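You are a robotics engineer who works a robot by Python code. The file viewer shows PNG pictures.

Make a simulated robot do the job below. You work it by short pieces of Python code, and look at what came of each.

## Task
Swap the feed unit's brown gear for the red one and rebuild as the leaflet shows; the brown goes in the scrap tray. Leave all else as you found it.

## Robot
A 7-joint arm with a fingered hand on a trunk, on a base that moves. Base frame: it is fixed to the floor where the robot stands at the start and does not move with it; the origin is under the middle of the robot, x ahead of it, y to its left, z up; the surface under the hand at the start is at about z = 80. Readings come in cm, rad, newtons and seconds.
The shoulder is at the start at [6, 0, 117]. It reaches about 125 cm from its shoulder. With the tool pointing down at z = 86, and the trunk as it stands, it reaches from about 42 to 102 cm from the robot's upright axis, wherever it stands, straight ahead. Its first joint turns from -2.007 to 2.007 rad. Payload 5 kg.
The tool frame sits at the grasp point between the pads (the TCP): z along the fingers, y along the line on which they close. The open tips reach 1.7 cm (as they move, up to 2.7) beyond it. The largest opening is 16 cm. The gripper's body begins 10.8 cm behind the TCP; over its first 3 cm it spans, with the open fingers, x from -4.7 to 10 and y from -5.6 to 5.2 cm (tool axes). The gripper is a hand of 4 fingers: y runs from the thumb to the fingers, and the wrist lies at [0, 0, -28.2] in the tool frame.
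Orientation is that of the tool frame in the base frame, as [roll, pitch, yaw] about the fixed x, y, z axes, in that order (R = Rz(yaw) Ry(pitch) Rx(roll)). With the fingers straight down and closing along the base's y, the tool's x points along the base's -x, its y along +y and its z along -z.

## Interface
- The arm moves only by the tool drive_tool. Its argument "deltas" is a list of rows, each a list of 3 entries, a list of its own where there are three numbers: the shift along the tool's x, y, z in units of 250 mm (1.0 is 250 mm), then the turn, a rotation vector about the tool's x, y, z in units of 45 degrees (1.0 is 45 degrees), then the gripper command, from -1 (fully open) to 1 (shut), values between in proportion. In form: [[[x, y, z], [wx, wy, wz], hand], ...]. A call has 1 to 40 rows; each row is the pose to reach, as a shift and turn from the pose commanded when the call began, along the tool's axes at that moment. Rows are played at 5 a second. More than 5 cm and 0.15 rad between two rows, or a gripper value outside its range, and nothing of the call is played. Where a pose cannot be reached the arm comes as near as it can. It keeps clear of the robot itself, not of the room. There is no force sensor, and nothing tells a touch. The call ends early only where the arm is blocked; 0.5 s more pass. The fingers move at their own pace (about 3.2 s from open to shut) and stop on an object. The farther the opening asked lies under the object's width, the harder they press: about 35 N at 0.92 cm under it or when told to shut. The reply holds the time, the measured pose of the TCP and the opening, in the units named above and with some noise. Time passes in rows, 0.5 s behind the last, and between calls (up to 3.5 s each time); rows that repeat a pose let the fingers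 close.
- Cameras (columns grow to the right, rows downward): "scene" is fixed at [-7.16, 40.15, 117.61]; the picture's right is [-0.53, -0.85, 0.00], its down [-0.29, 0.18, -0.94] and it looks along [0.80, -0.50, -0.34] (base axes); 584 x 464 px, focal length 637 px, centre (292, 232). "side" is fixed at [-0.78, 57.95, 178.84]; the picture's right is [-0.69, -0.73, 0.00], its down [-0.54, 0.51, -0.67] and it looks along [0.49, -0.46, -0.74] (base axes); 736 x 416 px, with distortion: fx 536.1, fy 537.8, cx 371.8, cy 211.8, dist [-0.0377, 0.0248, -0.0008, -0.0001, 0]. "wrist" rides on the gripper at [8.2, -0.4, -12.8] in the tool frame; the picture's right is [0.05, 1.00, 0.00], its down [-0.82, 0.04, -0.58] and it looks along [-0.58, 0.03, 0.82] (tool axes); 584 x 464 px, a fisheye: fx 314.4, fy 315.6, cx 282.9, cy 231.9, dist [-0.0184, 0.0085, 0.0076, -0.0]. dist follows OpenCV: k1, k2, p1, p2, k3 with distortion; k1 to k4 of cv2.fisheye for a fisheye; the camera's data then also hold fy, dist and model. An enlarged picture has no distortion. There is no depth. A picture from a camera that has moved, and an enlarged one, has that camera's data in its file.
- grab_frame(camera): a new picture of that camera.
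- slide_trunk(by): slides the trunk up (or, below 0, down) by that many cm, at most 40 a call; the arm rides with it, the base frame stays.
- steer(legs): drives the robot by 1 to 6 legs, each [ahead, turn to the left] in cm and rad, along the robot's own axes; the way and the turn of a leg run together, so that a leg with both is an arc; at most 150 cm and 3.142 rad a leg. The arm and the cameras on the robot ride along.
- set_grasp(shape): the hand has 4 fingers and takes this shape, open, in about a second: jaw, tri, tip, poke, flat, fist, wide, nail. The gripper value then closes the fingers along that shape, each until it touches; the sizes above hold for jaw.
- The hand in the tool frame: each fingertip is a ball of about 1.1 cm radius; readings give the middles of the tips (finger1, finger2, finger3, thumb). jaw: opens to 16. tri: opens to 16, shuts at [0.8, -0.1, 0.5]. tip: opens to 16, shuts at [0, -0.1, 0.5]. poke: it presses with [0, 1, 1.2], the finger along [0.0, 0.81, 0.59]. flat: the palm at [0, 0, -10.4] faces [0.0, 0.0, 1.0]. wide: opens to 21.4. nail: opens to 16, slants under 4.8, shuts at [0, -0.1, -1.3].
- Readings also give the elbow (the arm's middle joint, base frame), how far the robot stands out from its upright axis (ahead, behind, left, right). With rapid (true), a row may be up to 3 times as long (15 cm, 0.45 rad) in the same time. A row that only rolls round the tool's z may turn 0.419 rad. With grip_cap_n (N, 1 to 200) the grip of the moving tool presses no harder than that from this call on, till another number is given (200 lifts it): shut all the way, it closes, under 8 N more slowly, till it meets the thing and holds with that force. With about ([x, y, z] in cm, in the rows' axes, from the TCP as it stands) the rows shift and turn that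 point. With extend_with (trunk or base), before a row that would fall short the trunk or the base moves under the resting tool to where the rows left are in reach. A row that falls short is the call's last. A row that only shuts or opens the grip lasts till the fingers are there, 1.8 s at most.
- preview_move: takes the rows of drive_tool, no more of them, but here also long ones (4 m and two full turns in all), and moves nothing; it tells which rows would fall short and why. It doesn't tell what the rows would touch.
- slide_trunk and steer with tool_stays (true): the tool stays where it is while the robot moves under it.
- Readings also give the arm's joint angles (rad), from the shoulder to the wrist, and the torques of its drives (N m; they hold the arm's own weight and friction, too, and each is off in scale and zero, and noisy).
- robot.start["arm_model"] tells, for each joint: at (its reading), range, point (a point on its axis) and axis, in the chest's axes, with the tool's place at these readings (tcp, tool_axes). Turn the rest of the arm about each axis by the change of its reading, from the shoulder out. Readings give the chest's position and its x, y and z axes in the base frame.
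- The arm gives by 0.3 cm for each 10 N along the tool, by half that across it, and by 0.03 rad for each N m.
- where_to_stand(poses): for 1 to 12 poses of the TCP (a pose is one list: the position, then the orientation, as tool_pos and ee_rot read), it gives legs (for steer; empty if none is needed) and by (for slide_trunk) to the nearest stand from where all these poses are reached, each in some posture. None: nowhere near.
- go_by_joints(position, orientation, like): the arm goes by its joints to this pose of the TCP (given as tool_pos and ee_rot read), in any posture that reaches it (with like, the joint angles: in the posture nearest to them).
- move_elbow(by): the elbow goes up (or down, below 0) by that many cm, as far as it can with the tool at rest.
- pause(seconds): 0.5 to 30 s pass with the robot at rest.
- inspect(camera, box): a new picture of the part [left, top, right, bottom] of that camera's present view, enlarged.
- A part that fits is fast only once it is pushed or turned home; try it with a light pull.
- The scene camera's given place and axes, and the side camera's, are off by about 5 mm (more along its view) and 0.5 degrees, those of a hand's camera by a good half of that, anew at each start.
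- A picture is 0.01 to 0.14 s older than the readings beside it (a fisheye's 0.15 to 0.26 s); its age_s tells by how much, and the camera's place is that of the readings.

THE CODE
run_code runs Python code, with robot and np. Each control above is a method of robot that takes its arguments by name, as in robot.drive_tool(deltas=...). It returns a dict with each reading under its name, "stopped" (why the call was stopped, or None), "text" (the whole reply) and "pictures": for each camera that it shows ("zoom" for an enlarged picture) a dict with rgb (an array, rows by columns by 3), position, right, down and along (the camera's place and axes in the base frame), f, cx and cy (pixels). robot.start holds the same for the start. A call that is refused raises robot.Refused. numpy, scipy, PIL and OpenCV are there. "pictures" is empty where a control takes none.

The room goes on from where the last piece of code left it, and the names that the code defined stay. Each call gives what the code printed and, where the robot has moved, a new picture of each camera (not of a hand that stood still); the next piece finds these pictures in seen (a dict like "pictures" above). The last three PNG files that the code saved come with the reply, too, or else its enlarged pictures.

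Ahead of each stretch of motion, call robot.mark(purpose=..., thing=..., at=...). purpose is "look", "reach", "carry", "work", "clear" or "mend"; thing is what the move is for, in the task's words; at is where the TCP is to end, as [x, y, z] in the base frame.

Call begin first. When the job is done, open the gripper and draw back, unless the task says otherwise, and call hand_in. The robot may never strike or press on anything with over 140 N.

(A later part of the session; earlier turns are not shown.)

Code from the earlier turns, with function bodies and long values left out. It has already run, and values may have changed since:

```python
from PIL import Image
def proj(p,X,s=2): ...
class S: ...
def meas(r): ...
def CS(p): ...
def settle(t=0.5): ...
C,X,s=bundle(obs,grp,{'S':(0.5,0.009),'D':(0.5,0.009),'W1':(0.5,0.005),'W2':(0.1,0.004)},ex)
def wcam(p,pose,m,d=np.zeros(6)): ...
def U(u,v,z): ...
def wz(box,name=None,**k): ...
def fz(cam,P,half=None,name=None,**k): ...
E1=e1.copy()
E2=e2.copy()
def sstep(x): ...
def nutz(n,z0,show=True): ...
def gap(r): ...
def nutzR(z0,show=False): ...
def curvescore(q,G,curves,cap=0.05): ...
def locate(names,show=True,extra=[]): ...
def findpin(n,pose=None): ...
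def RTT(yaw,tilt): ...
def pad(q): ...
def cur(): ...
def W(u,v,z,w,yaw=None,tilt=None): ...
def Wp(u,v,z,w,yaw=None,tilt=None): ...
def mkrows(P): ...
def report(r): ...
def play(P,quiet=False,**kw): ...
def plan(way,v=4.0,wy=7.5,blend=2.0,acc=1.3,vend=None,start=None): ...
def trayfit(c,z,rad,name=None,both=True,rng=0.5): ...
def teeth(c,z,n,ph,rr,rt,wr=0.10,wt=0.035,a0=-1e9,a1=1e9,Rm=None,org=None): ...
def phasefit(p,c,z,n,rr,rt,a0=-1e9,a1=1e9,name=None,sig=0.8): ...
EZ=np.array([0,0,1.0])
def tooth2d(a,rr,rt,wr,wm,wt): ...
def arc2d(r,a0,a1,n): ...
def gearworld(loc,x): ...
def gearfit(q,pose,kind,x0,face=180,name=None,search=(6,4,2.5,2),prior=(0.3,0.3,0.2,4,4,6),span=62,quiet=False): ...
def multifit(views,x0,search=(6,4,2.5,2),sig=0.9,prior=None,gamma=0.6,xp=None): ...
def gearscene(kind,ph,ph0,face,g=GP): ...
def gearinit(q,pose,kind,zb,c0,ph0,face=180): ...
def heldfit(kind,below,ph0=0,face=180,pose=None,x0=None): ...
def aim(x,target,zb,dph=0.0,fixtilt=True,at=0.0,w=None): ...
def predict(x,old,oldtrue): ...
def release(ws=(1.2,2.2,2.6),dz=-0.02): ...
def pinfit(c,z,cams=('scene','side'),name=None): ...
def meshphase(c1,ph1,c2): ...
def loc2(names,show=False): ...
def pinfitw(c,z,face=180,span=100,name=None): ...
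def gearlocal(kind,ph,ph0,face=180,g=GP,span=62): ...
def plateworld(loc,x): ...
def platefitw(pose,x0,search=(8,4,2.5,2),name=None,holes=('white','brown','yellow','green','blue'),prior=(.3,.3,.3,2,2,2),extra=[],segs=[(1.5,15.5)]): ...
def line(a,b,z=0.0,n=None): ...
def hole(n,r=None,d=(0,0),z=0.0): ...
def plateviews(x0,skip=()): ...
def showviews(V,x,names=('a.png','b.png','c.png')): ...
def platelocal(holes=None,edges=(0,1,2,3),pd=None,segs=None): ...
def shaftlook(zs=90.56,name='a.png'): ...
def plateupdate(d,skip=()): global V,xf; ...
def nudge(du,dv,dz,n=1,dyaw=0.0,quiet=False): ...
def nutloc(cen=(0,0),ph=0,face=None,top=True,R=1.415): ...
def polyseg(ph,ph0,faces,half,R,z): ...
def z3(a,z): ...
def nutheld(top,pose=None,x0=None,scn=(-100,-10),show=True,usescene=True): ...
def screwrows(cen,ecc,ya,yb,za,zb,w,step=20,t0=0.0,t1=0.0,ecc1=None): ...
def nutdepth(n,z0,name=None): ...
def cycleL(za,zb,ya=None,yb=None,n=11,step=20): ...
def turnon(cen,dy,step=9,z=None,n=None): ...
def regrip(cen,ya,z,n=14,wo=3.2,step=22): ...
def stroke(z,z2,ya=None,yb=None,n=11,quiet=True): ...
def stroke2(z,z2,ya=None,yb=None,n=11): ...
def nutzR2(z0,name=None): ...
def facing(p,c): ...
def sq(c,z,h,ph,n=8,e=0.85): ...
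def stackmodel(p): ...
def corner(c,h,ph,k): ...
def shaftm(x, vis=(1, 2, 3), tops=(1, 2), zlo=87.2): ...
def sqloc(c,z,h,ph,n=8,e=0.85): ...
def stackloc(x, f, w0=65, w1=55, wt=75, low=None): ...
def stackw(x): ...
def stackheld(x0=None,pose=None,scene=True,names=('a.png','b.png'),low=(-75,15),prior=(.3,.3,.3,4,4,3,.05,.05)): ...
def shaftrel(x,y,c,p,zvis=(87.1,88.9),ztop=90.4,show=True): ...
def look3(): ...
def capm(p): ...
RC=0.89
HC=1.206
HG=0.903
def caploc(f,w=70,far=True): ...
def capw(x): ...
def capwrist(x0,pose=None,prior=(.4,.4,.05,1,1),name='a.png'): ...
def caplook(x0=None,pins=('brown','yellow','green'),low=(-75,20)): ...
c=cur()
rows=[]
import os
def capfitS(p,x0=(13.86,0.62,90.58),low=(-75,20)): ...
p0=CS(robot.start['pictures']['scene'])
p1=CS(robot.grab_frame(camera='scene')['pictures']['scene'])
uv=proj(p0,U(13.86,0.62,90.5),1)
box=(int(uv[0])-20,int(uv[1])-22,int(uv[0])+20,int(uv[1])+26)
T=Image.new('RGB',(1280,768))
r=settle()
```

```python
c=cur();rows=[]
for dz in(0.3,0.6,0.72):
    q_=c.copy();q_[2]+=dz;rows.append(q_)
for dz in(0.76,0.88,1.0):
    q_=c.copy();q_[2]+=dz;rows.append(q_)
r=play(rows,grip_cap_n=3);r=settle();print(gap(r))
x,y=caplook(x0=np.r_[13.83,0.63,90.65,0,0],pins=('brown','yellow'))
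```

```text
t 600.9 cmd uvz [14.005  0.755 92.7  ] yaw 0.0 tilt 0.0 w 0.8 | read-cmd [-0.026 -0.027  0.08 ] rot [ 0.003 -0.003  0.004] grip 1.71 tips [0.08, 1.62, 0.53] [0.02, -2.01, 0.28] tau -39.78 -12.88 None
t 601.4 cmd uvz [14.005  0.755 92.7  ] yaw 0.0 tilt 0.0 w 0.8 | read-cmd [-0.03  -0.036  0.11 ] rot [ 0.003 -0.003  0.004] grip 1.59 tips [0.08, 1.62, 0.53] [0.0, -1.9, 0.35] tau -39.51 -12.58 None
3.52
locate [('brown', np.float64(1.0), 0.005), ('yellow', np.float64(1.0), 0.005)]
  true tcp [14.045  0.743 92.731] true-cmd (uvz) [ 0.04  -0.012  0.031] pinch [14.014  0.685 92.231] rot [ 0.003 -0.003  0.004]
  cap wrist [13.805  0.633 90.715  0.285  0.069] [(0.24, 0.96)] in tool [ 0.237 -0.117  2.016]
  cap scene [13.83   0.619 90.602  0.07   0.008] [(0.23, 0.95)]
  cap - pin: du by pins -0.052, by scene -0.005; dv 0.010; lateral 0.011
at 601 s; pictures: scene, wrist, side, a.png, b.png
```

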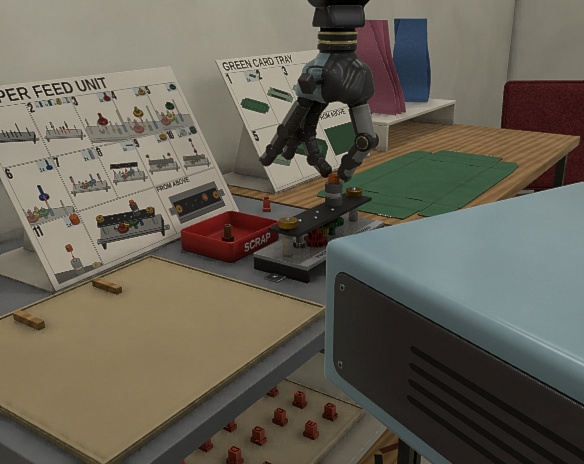

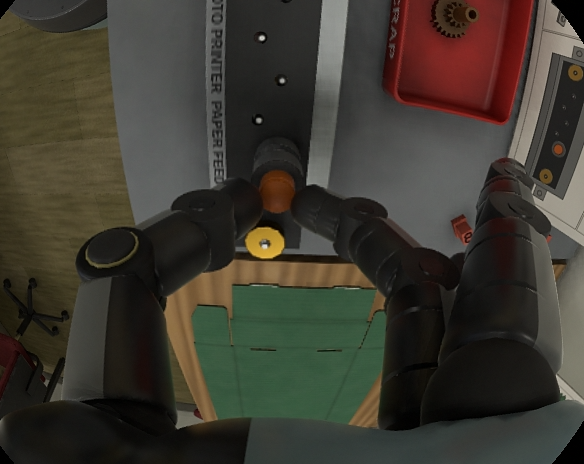

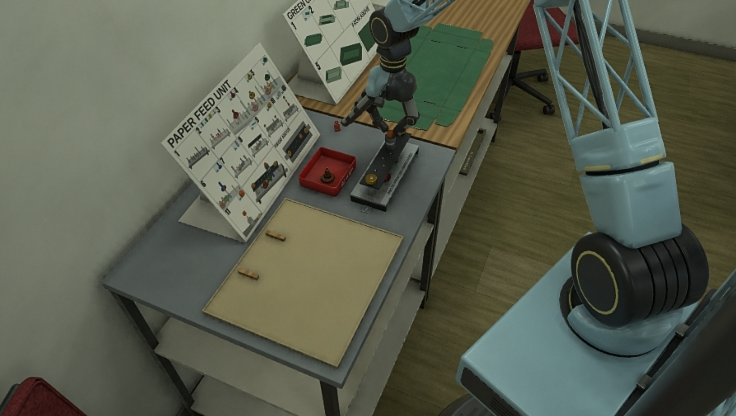

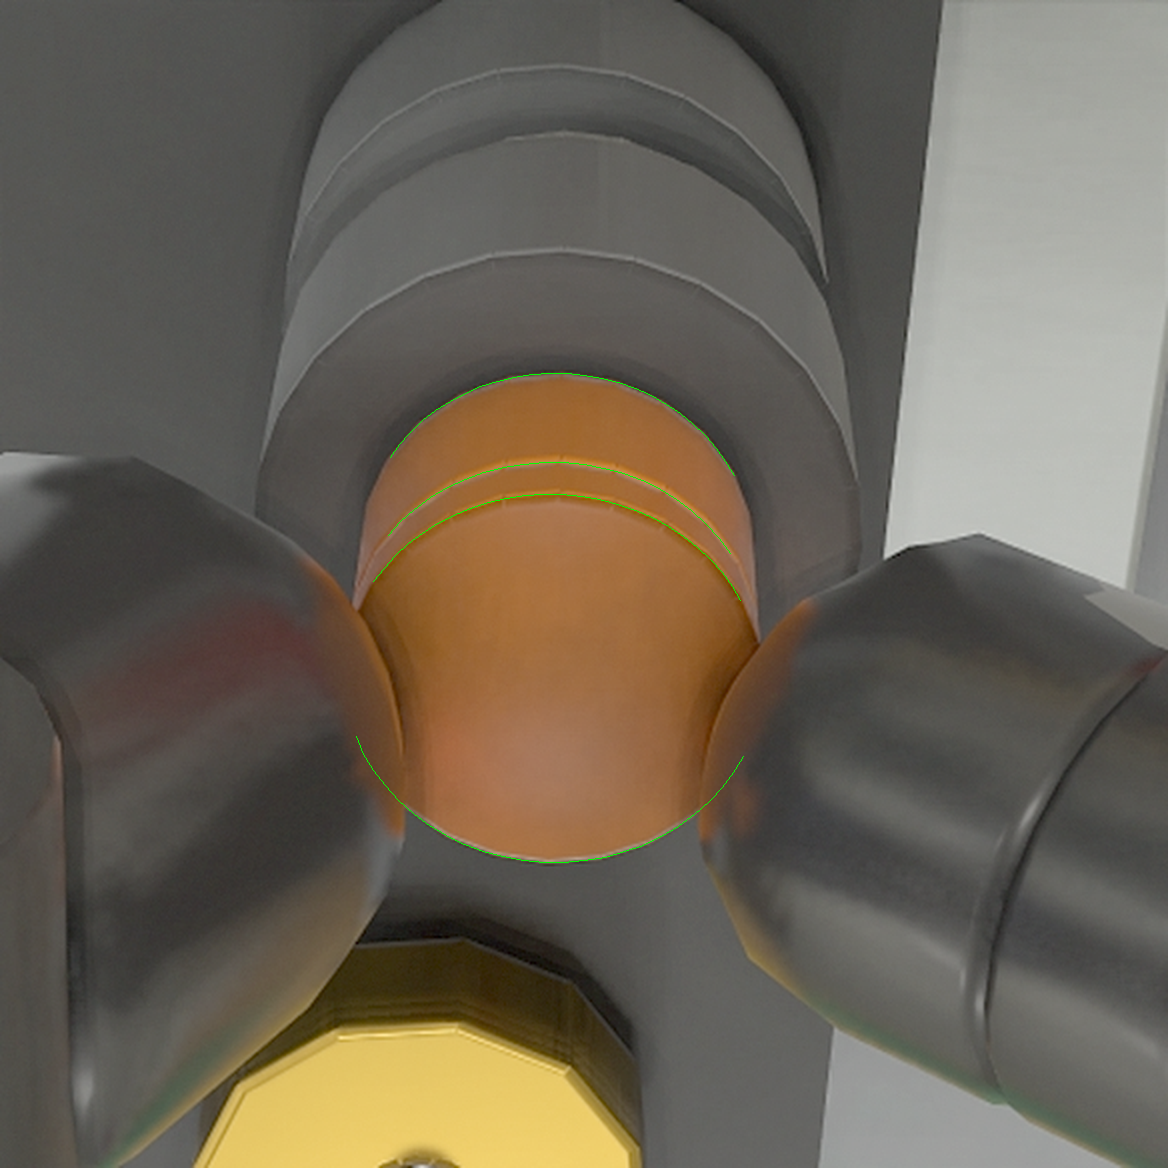

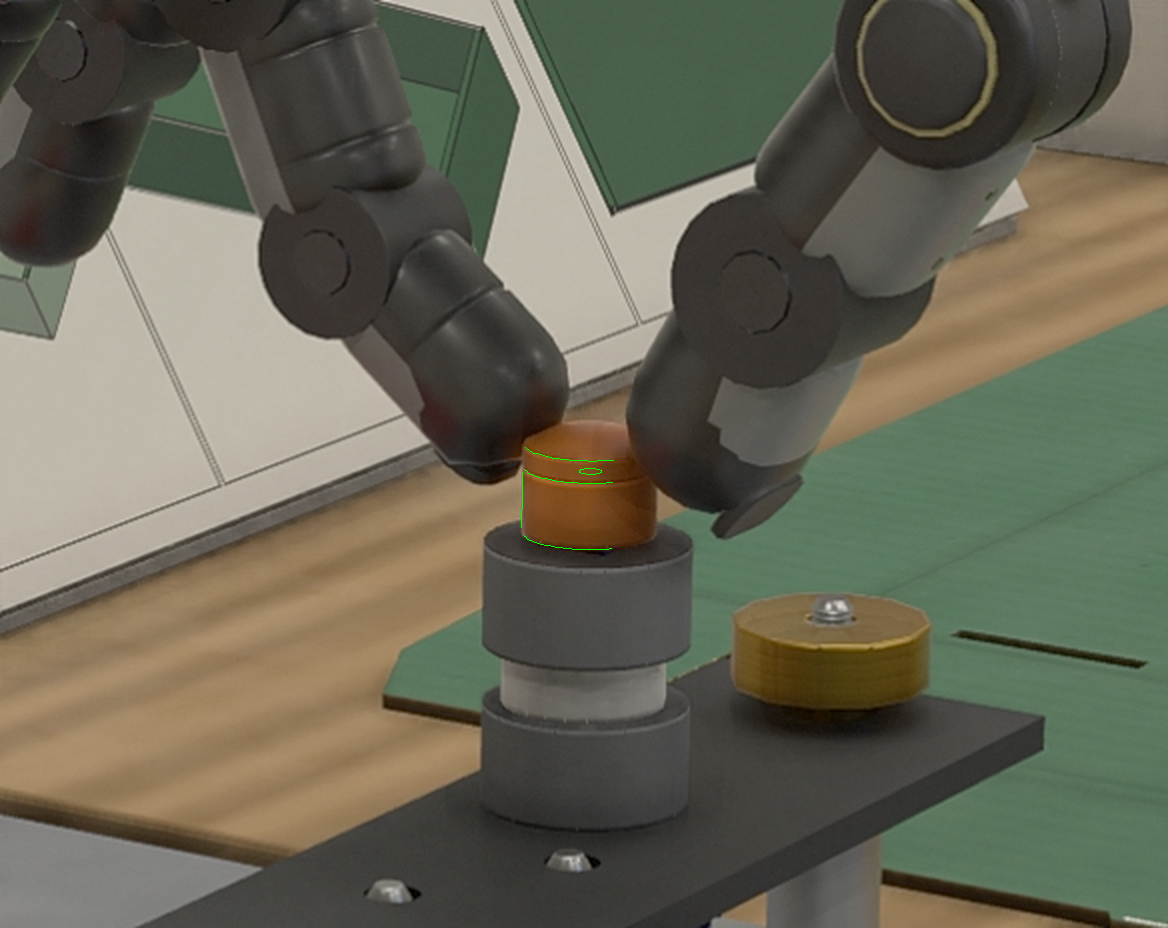

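```python
c=cur();rows=[]
for w,dz,du,dv in((2.1,0,0,0),(2.3,-0.25,-0.08,-0.02),(2.3,-0.58,-0.14,-0.03),(1.9,-0.58,-0.14,-0.03),(1.4,-0.58,-0.14,-0.03),(1.0,-0.58,-0.14,-0.03),(1.0,-0.58,-0.14,-0.03),(1.0,-0.58,-0.14,-0.03)):
    q_=c.copy();q_[4]=w;q_[:3]+=dz*EZ+du*E1+dv*E2;rows.append(q_)
r=play(rows,grip_cap_n=2);r=settle();print(gap(r))
x,y=caplook(x0=np.r_[13.83,0.63,90.65,0,0],pins=('brown','yellow'))
```

```text
t 604.2 cmd uvz [13.865  0.725 92.12 ] yaw 0.0 tilt 0.0 w 1.0 | read-cmd [-0.039  0.178  0.07 ] rot [ 0.002 -0.001  0.004] grip 1.72 tips [0.06, 1.88, 0.67] [0.0, -2.15, 0.39] tau -40.95 -13.7 None
t 604.7 cmd uvz [13.865  0.725 92.12 ] yaw 0.0 tilt 0.0 w 1.0 | read-cmd [-0.039  0.178  0.07 ] rot [ 0.002 -0.001  0.004] grip 1.72 tips [0.06, 1.88, 0.67] [-0.07, -2.18, 0.47] tau -40.53 -11.77 None
4.0600000000000005
locate [('brown', np.float64(1.0), 0.003), ('yellow', np.float64(1.0), 0.004)]
  true tcp [13.896  0.789 92.154] true-cmd (uvz) [0.031 0.064 0.034] pinch [13.866  0.73  91.654] rot [ 0.002 -0.001  0.004]
  cap wrist [13.807  0.642 90.683  0.058  0.008] [(0.23, 0.97)] in tool [ 0.087 -0.149  1.471]
  cap scene [13.833  0.603 90.674 -0.061 -5.419] [(0.3, 0.9)]
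  cap - pin: du by pins -0.051, by scene 0.041; dv 0.020; lateral -0.004
at 605 s; pictures: scene, wrist, side, a.png, b.png
```

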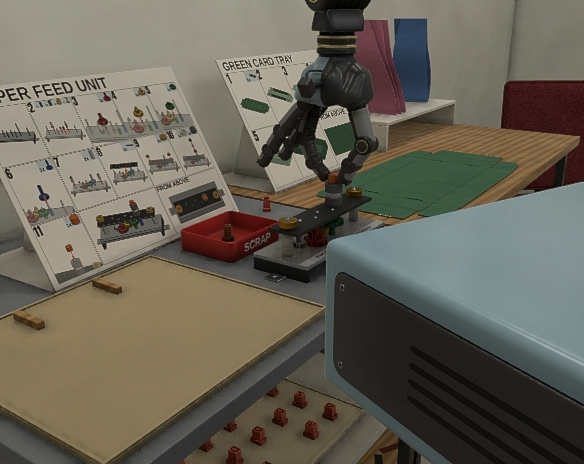

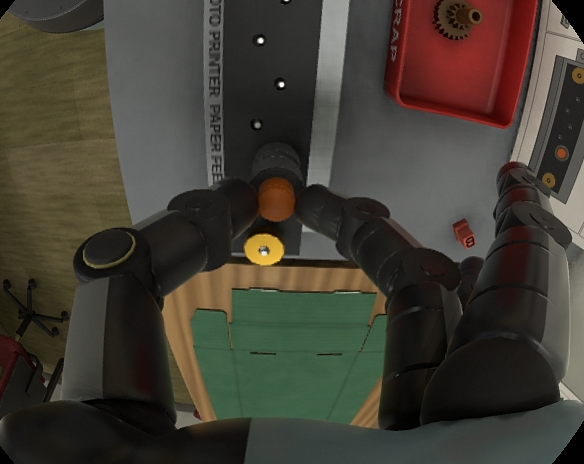

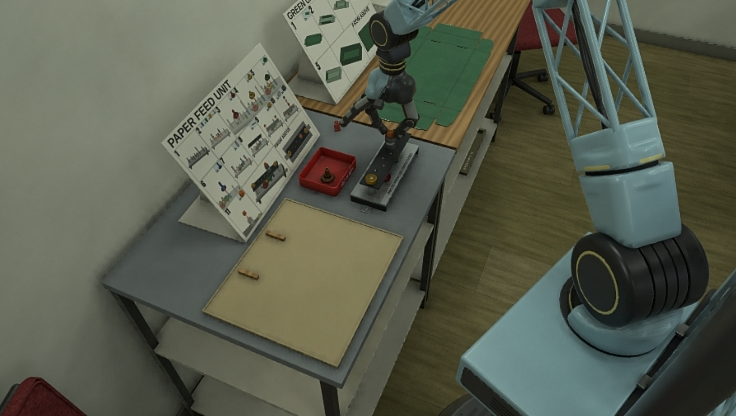

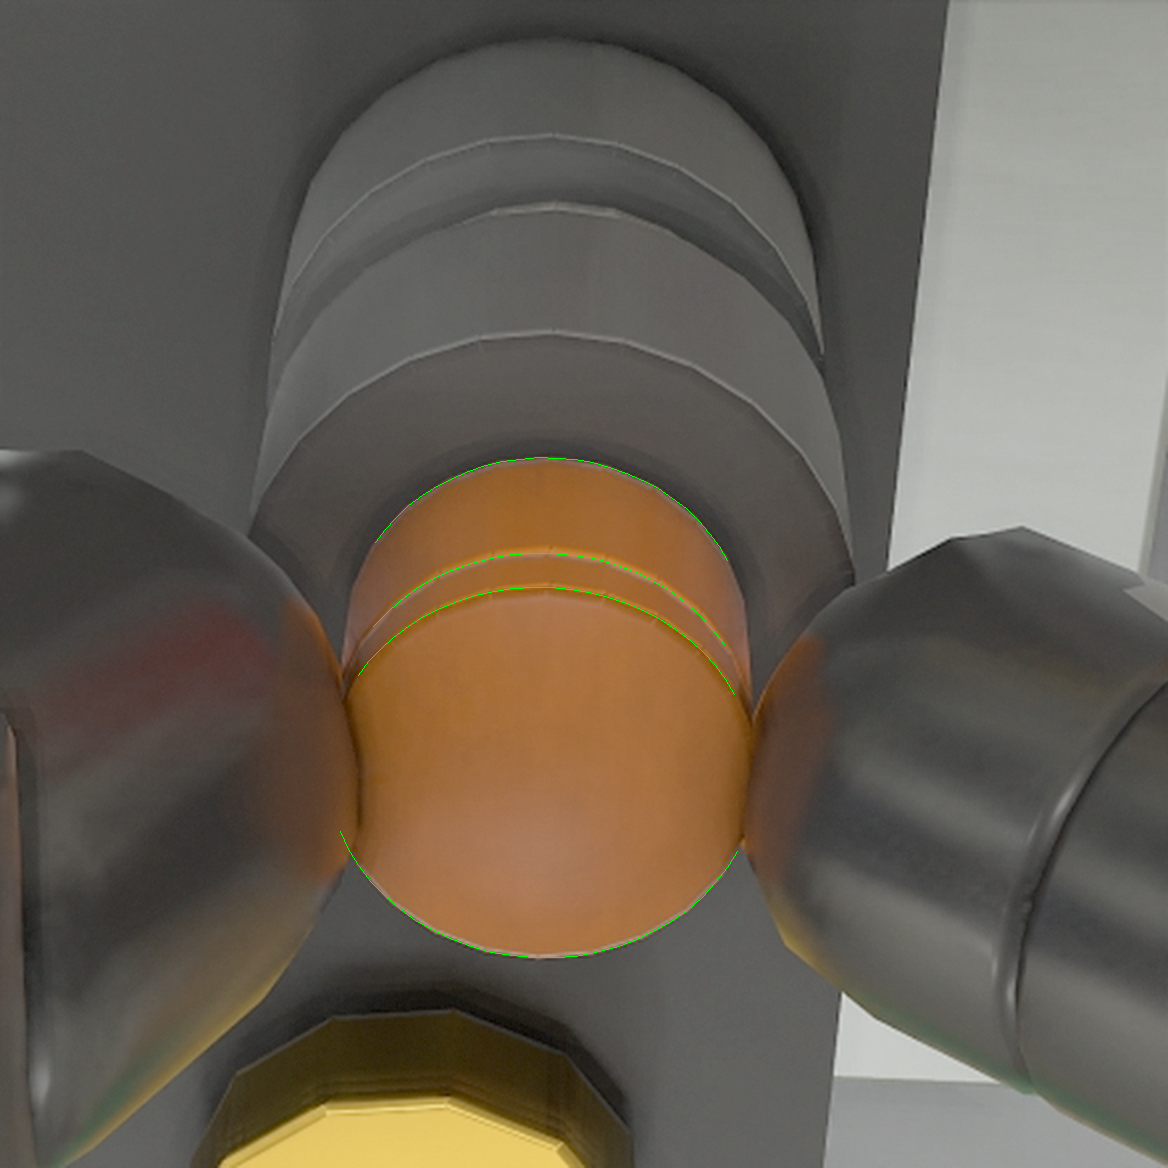

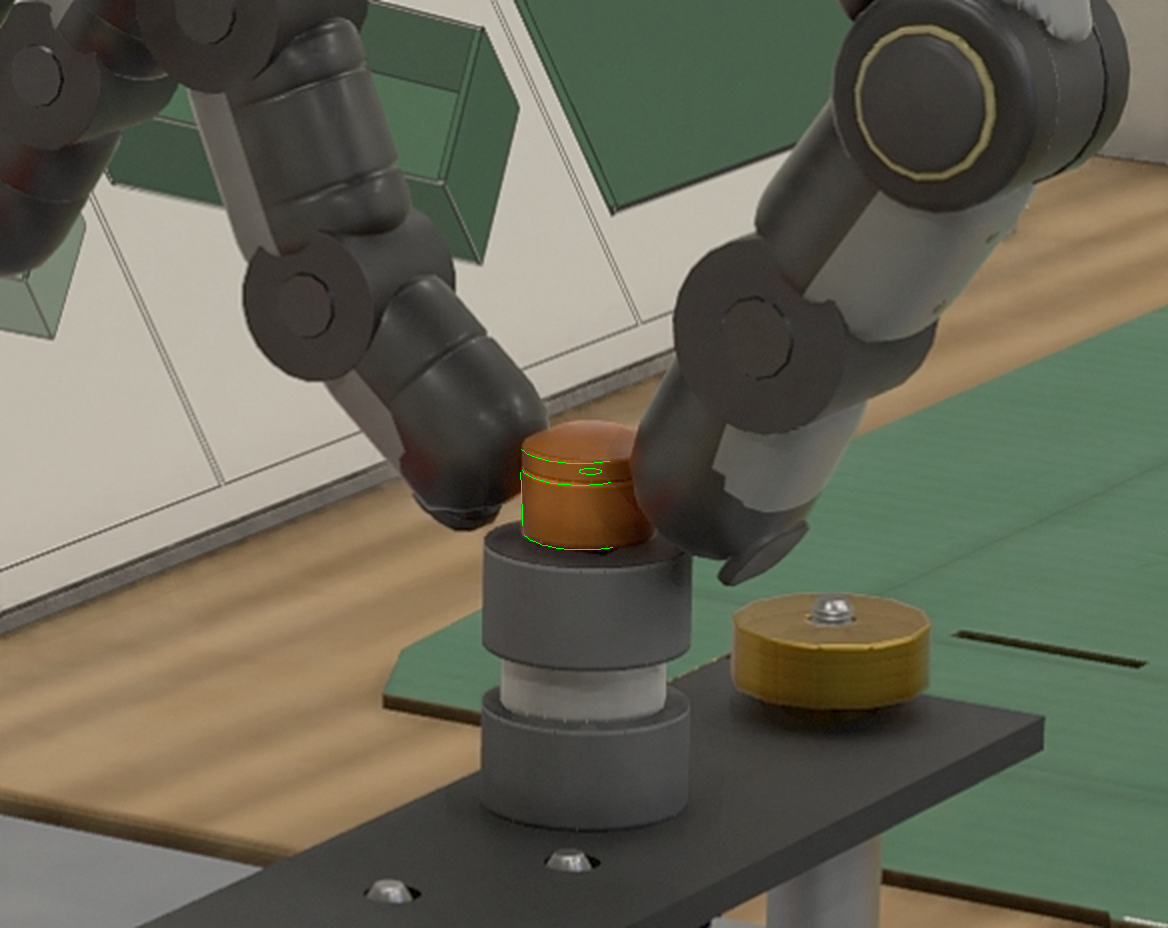

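```python
c=cur();rows=[]
for dz in(0,0,0,0.08,0.17,0.25):
    q_=c.copy();q_[2]+=dz;rows.append(q_)
r=play(rows,grip_cap_n=4);r=settle();print(gap(r))
x,y=caplook(x0=np.r_[13.83,0.63,90.65,0,0],pins=('brown','yellow'))
```

```text
t 606.3 cmd uvz [13.865  0.725 92.37 ] yaw 0.0 tilt 0.0 w 1.0 | read-cmd [-0.001 -0.012 -0.16 ] rot [ 0.003 -0.003  0.004] grip 1.39 tips [-0.07, 1.72, 0.62] [0.0, -2.02, 0.43] tau -41.2 -12.45 None
t 606.8 cmd uvz [13.865  0.725 92.37 ] yaw 0.0 tilt 0.0 w 1.0 | read-cmd [-0.005 -0.021 -0.14 ] rot [ 0.003 -0.003  0.004] grip 1.38 tips [-0.07, 1.72, 0.62] [0.0, -2.02, 0.43] tau -41.17 -14.22 None
3.74
locate [('brown', np.float64(1.0), 0.003), ('yellow', np.float64(0.98), 0.002)]
  true tcp [13.915  0.742 92.213] true-cmd (uvz) [ 0.05   0.017 -0.157] pinch [13.884  0.684 91.712] rot [ 0.003 -0.003  0.004]
  cap wrist [13.812  0.631 90.638  0.219  0.055] [(0.24, 0.94)] in tool [ 0.101 -0.116  1.574]
  cap scene [13.806  0.617 90.613  0.404 -0.293] [(0.25, 0.91)]
  cap - pin: du by pins -0.046, by scene -0.027; dv 0.009; lateral 0.022
at 607 s; pictures: scene, wrist, side, a.png, b.png
```

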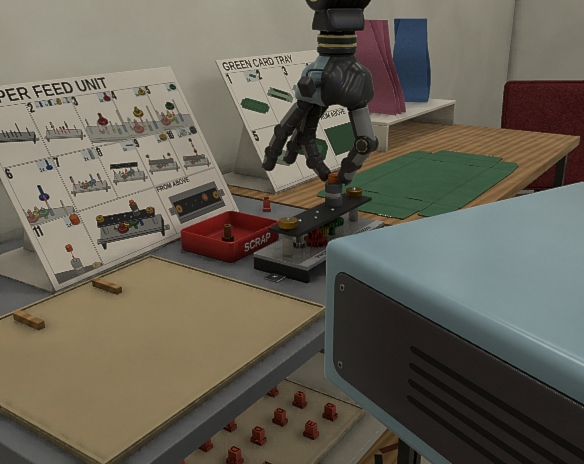

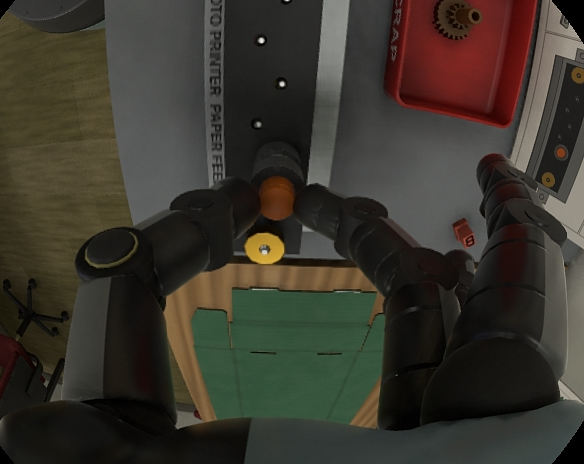

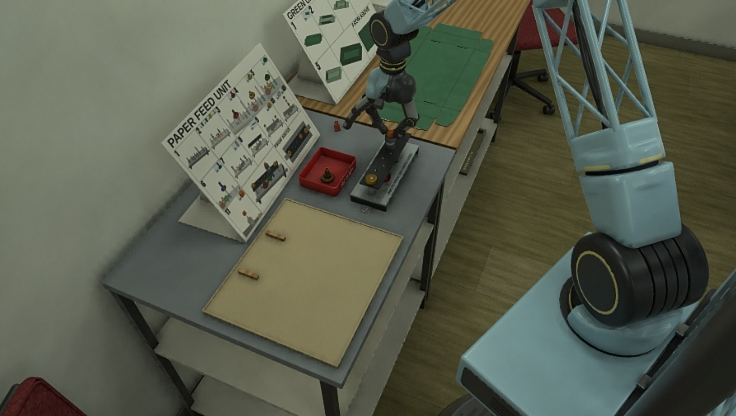

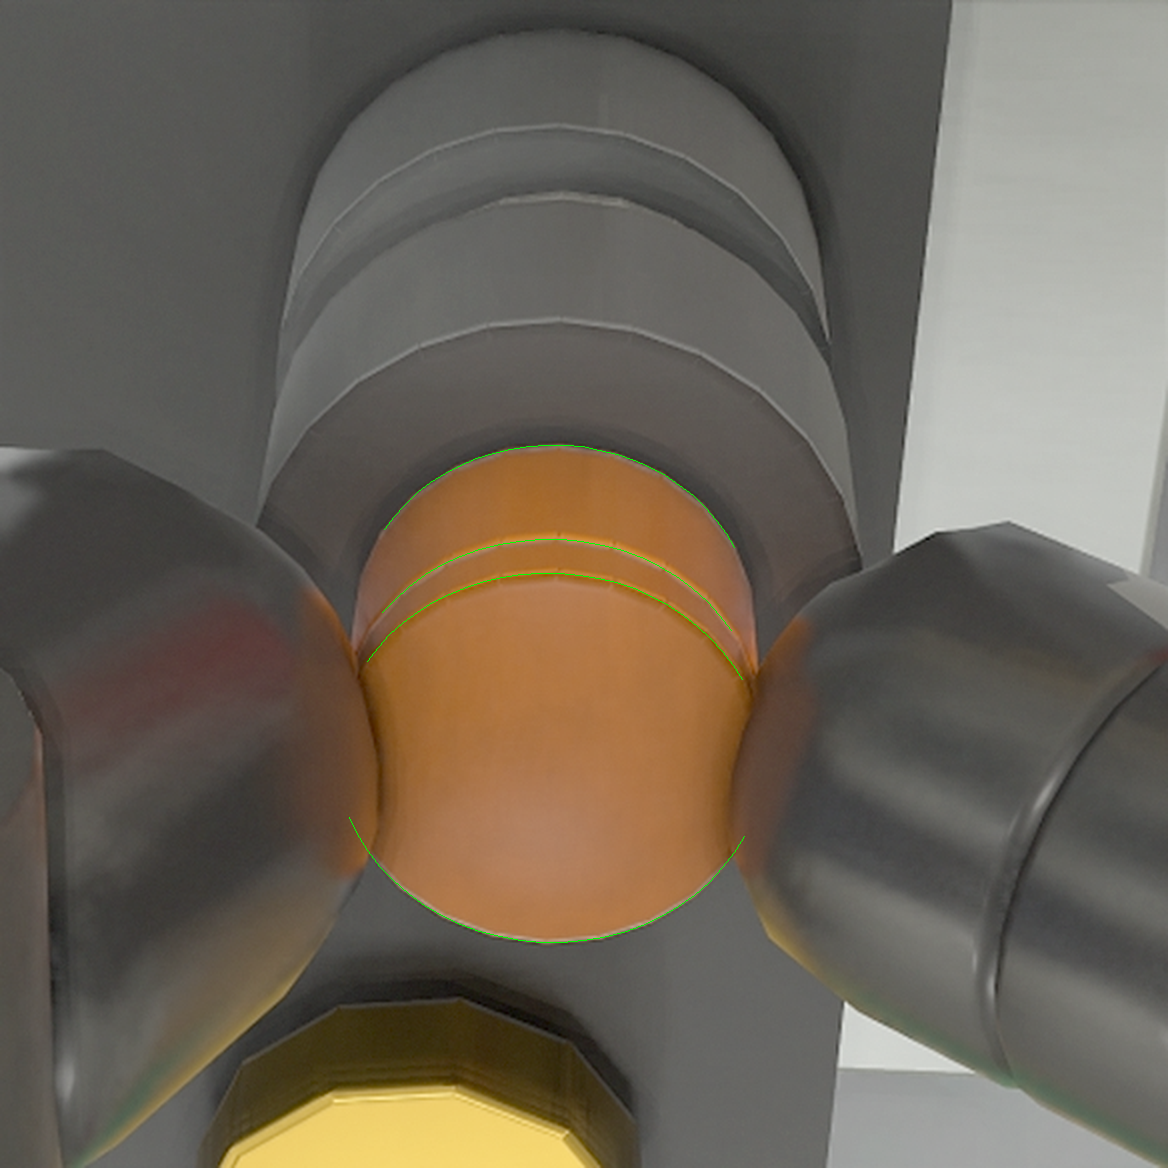

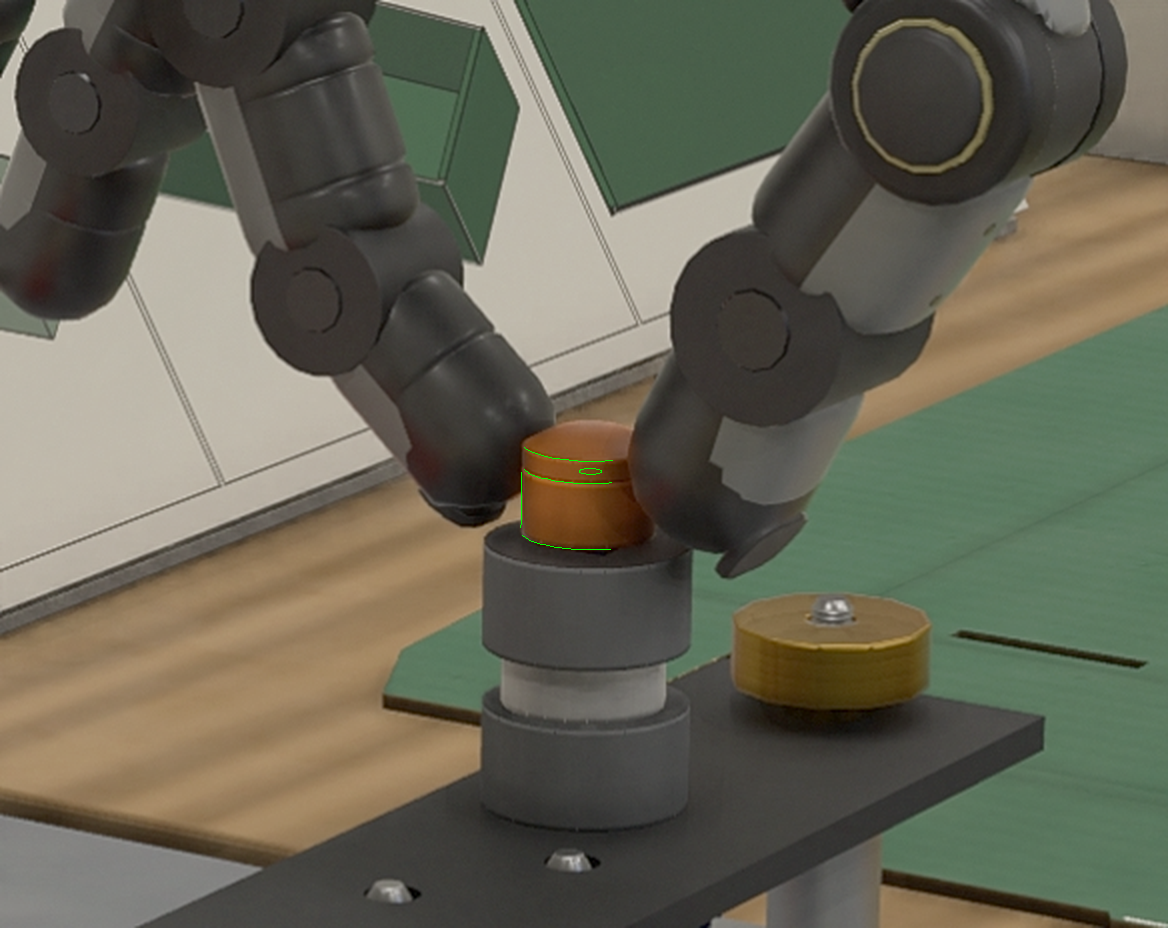

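```python
robot.mark(purpose='clear',thing='cap',at=list(map(float,U(12,-6,108))))
c=cur();rows=[]
for w,dz in((2.2,-0.1),(3.2,-0.05)):
    q_=c.copy();q_[4]=w;q_[2]+=dz;rows.append(q_)
rows+=plan([W(13.87,0.7,96,5.5),W(12,-6,108,14.0)],v=3.5,blend=2.5,start=rows[-1])
rows+=[W(12,-6,108,15.0),W(12,-6,108,16.0)]
r=play(rows,grip_cap_n=200);r=settle()
pa=fz('scene',U(9,0.3,86),half=72,name='a.png',gamma=0.7)
pb=fz('side',U(7,5,85),half=90,name='b.png',gamma=0.7)
uv=proj(wcam(seen['wrist'] if False else robot.grab_frame(camera='wrist')['pictures']['wrist'],meas(S.last),C['M']),U(9,3,86),1);print(uv)
q=wz([int(uv[0])-150,max(0,int(uv[1])-150),int(uv[0])+150,max(0,int(uv[1])-150)+300],'c.png',gamma=0.7)
```

```text
t 613.1 cmd uvz [ 12.  -6. 108.] yaw 0.0 tilt 0.0 w 16.0 | read-cmd [ 0.17   0.059 -0.04 ] rot [ 0.003 -0.003  0.004] grip 15.97 tips [0.03, 9.1, 0.63] [0.01, -9.3, 0.43] tau -31.75 -14.0 None
t 613.6 cmd uvz [ 12.  -6. 108.] yaw 0.0 tilt 0.0 w 16.0 | read-cmd [ 0.17   0.059 -0.04 ] rot [ 0.003 -0.003  0.004] grip 15.97 tips [0.03, 9.1, 0.63] [0.01, -9.3, 0.43] tau -32.32 -13.65 None
[373.03   71.838]
at 614 s; pictures: scene, wrist, side, a.png, b.png, c.png
```

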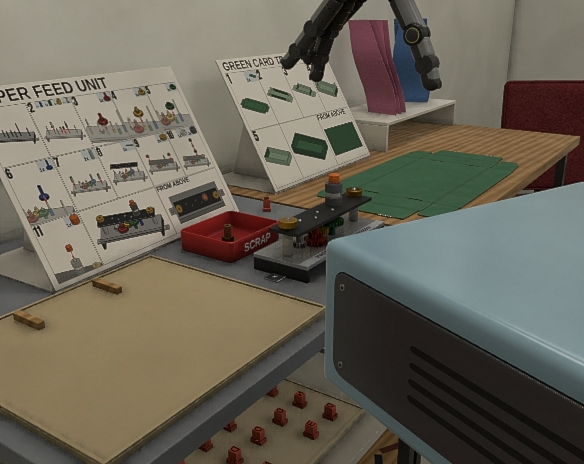

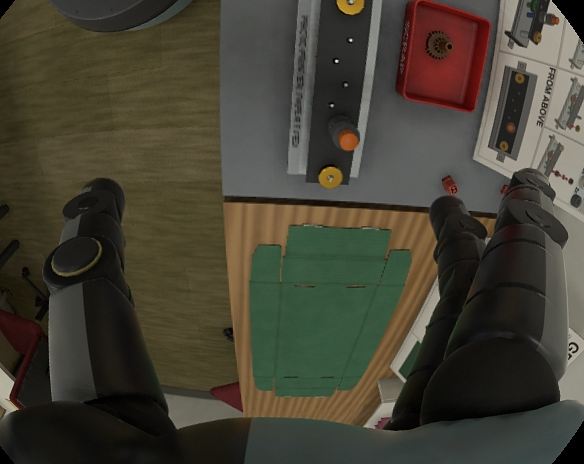

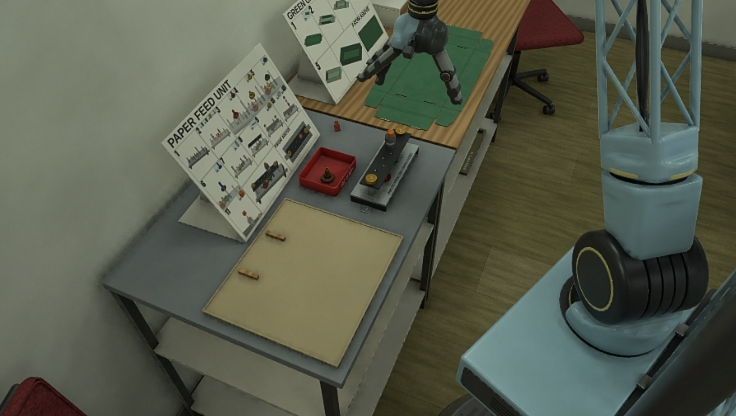

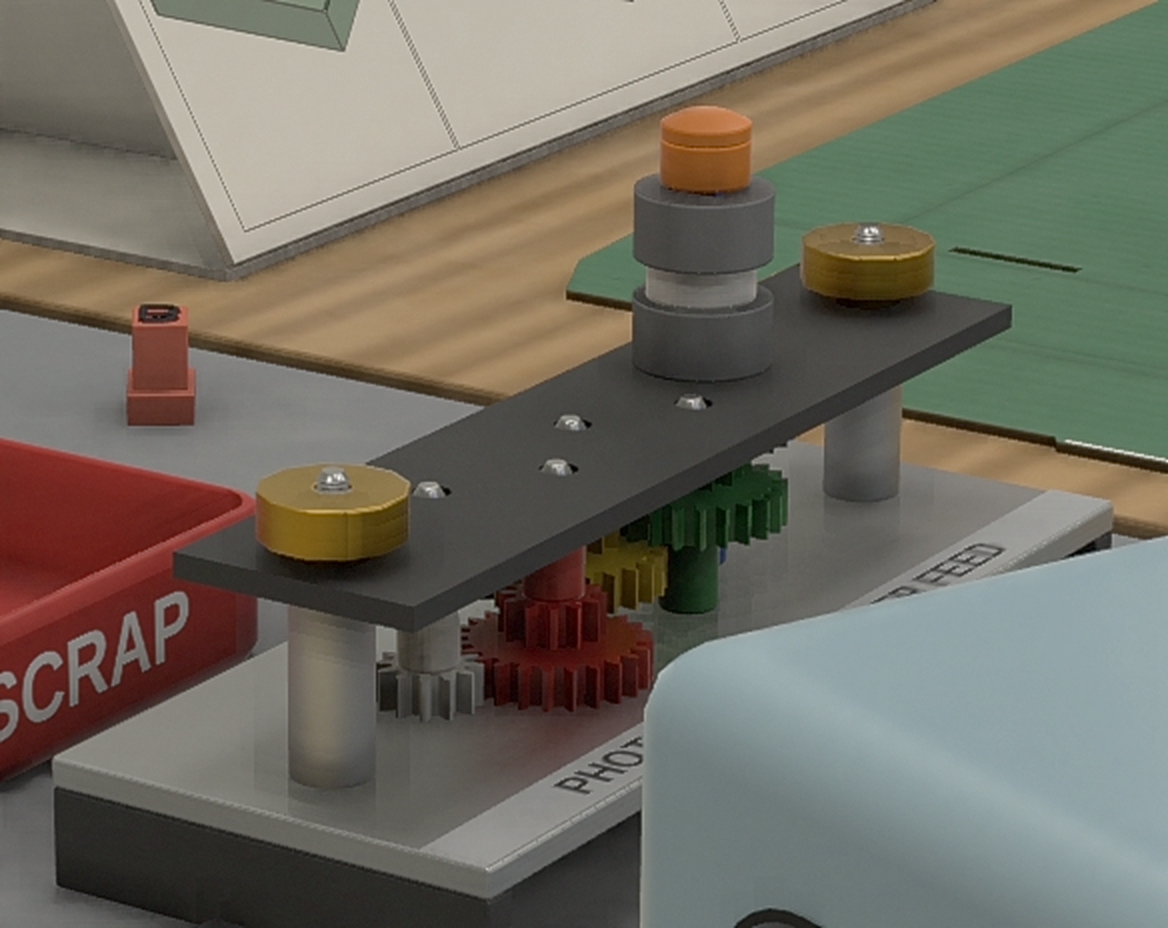

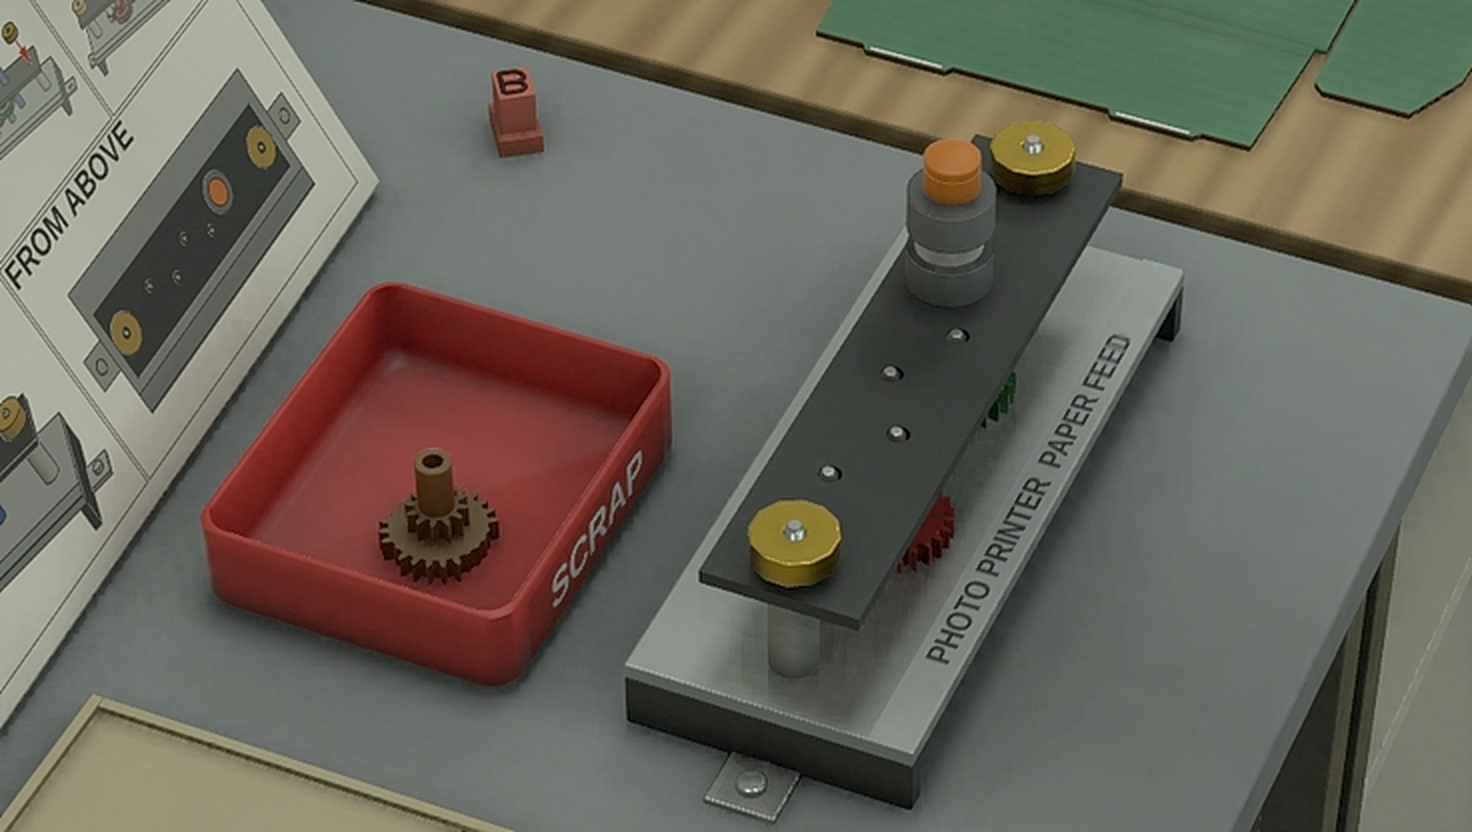

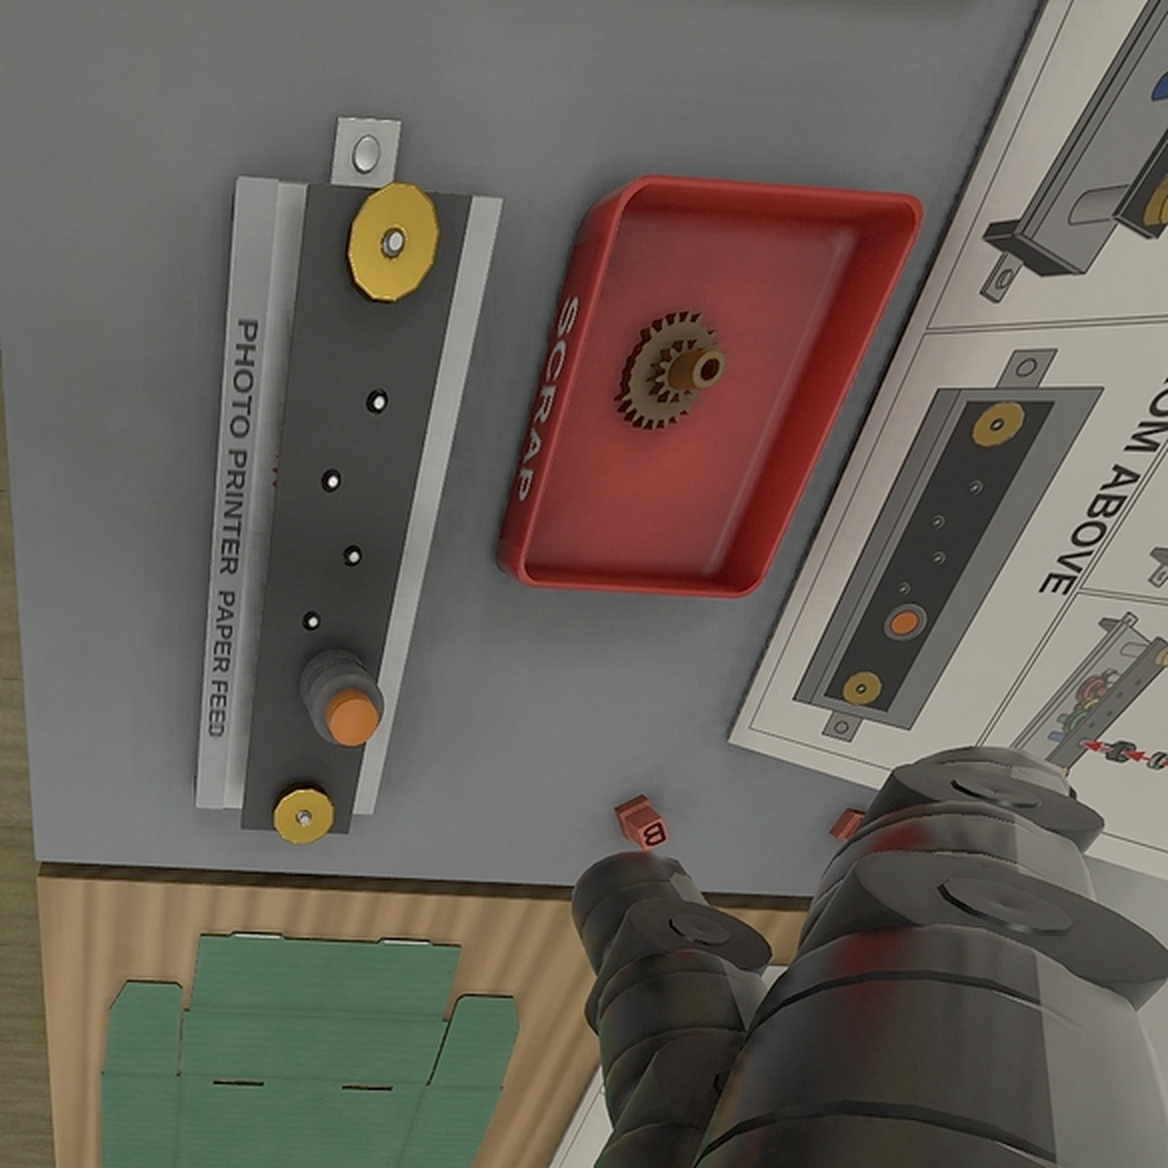

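```python
print('nutL',nutz('nutL',88.17),'nutR',nutzR(88.17))
s0=np.asarray(robot.start['pictures']['scene']['rgb']).astype('uint8');s1=np.asarray(robot.grab_frame(camera='scene')['pictures']['scene']['rgb']).astype('uint8')
d0=np.asarray(robot.start['pictures']['side']['rgb']).astype('uint8');d1=np.asarray(robot.grab_frame(camera='side')['pictures']['side']['rgb']).astype('uint8')
T=Image.new('RGB',(1472,880));T.paste(Image.fromarray(s0),(0,0));T.paste(Image.fromarray(s1),(736,0));T.paste(Image.fromarray(d0),(0,464));T.paste(Image.fromarray(d1),(736,464));T.save('a.png')
box=(240,160,400,290);T=Image.new('RGB',(1600,650))
for i,p in enumerate((s0,s1)): T.paste(Image.fromarray(p).crop(box).resize((800,650),Image.BICUBIC),(800*i,0))
T.save('b.png')
p=robot.inspect(camera='scene',box=[0,65,245,295])['pictures']['zoom'];Image.fromarray(np.asarray(p['rgb']).astype('uint8')).resize((1168,int(1168*p['rgb'].shape[0]/p['rgb'].shape[1])),Image.BICUBIC).save('c.png')
```

```text
nutL (np.float64(88.166), 0.27, 0.94) nutR (88.153, 0.51, 0.86)
at 614 s; pictures: a.png, b.png, c.png
```

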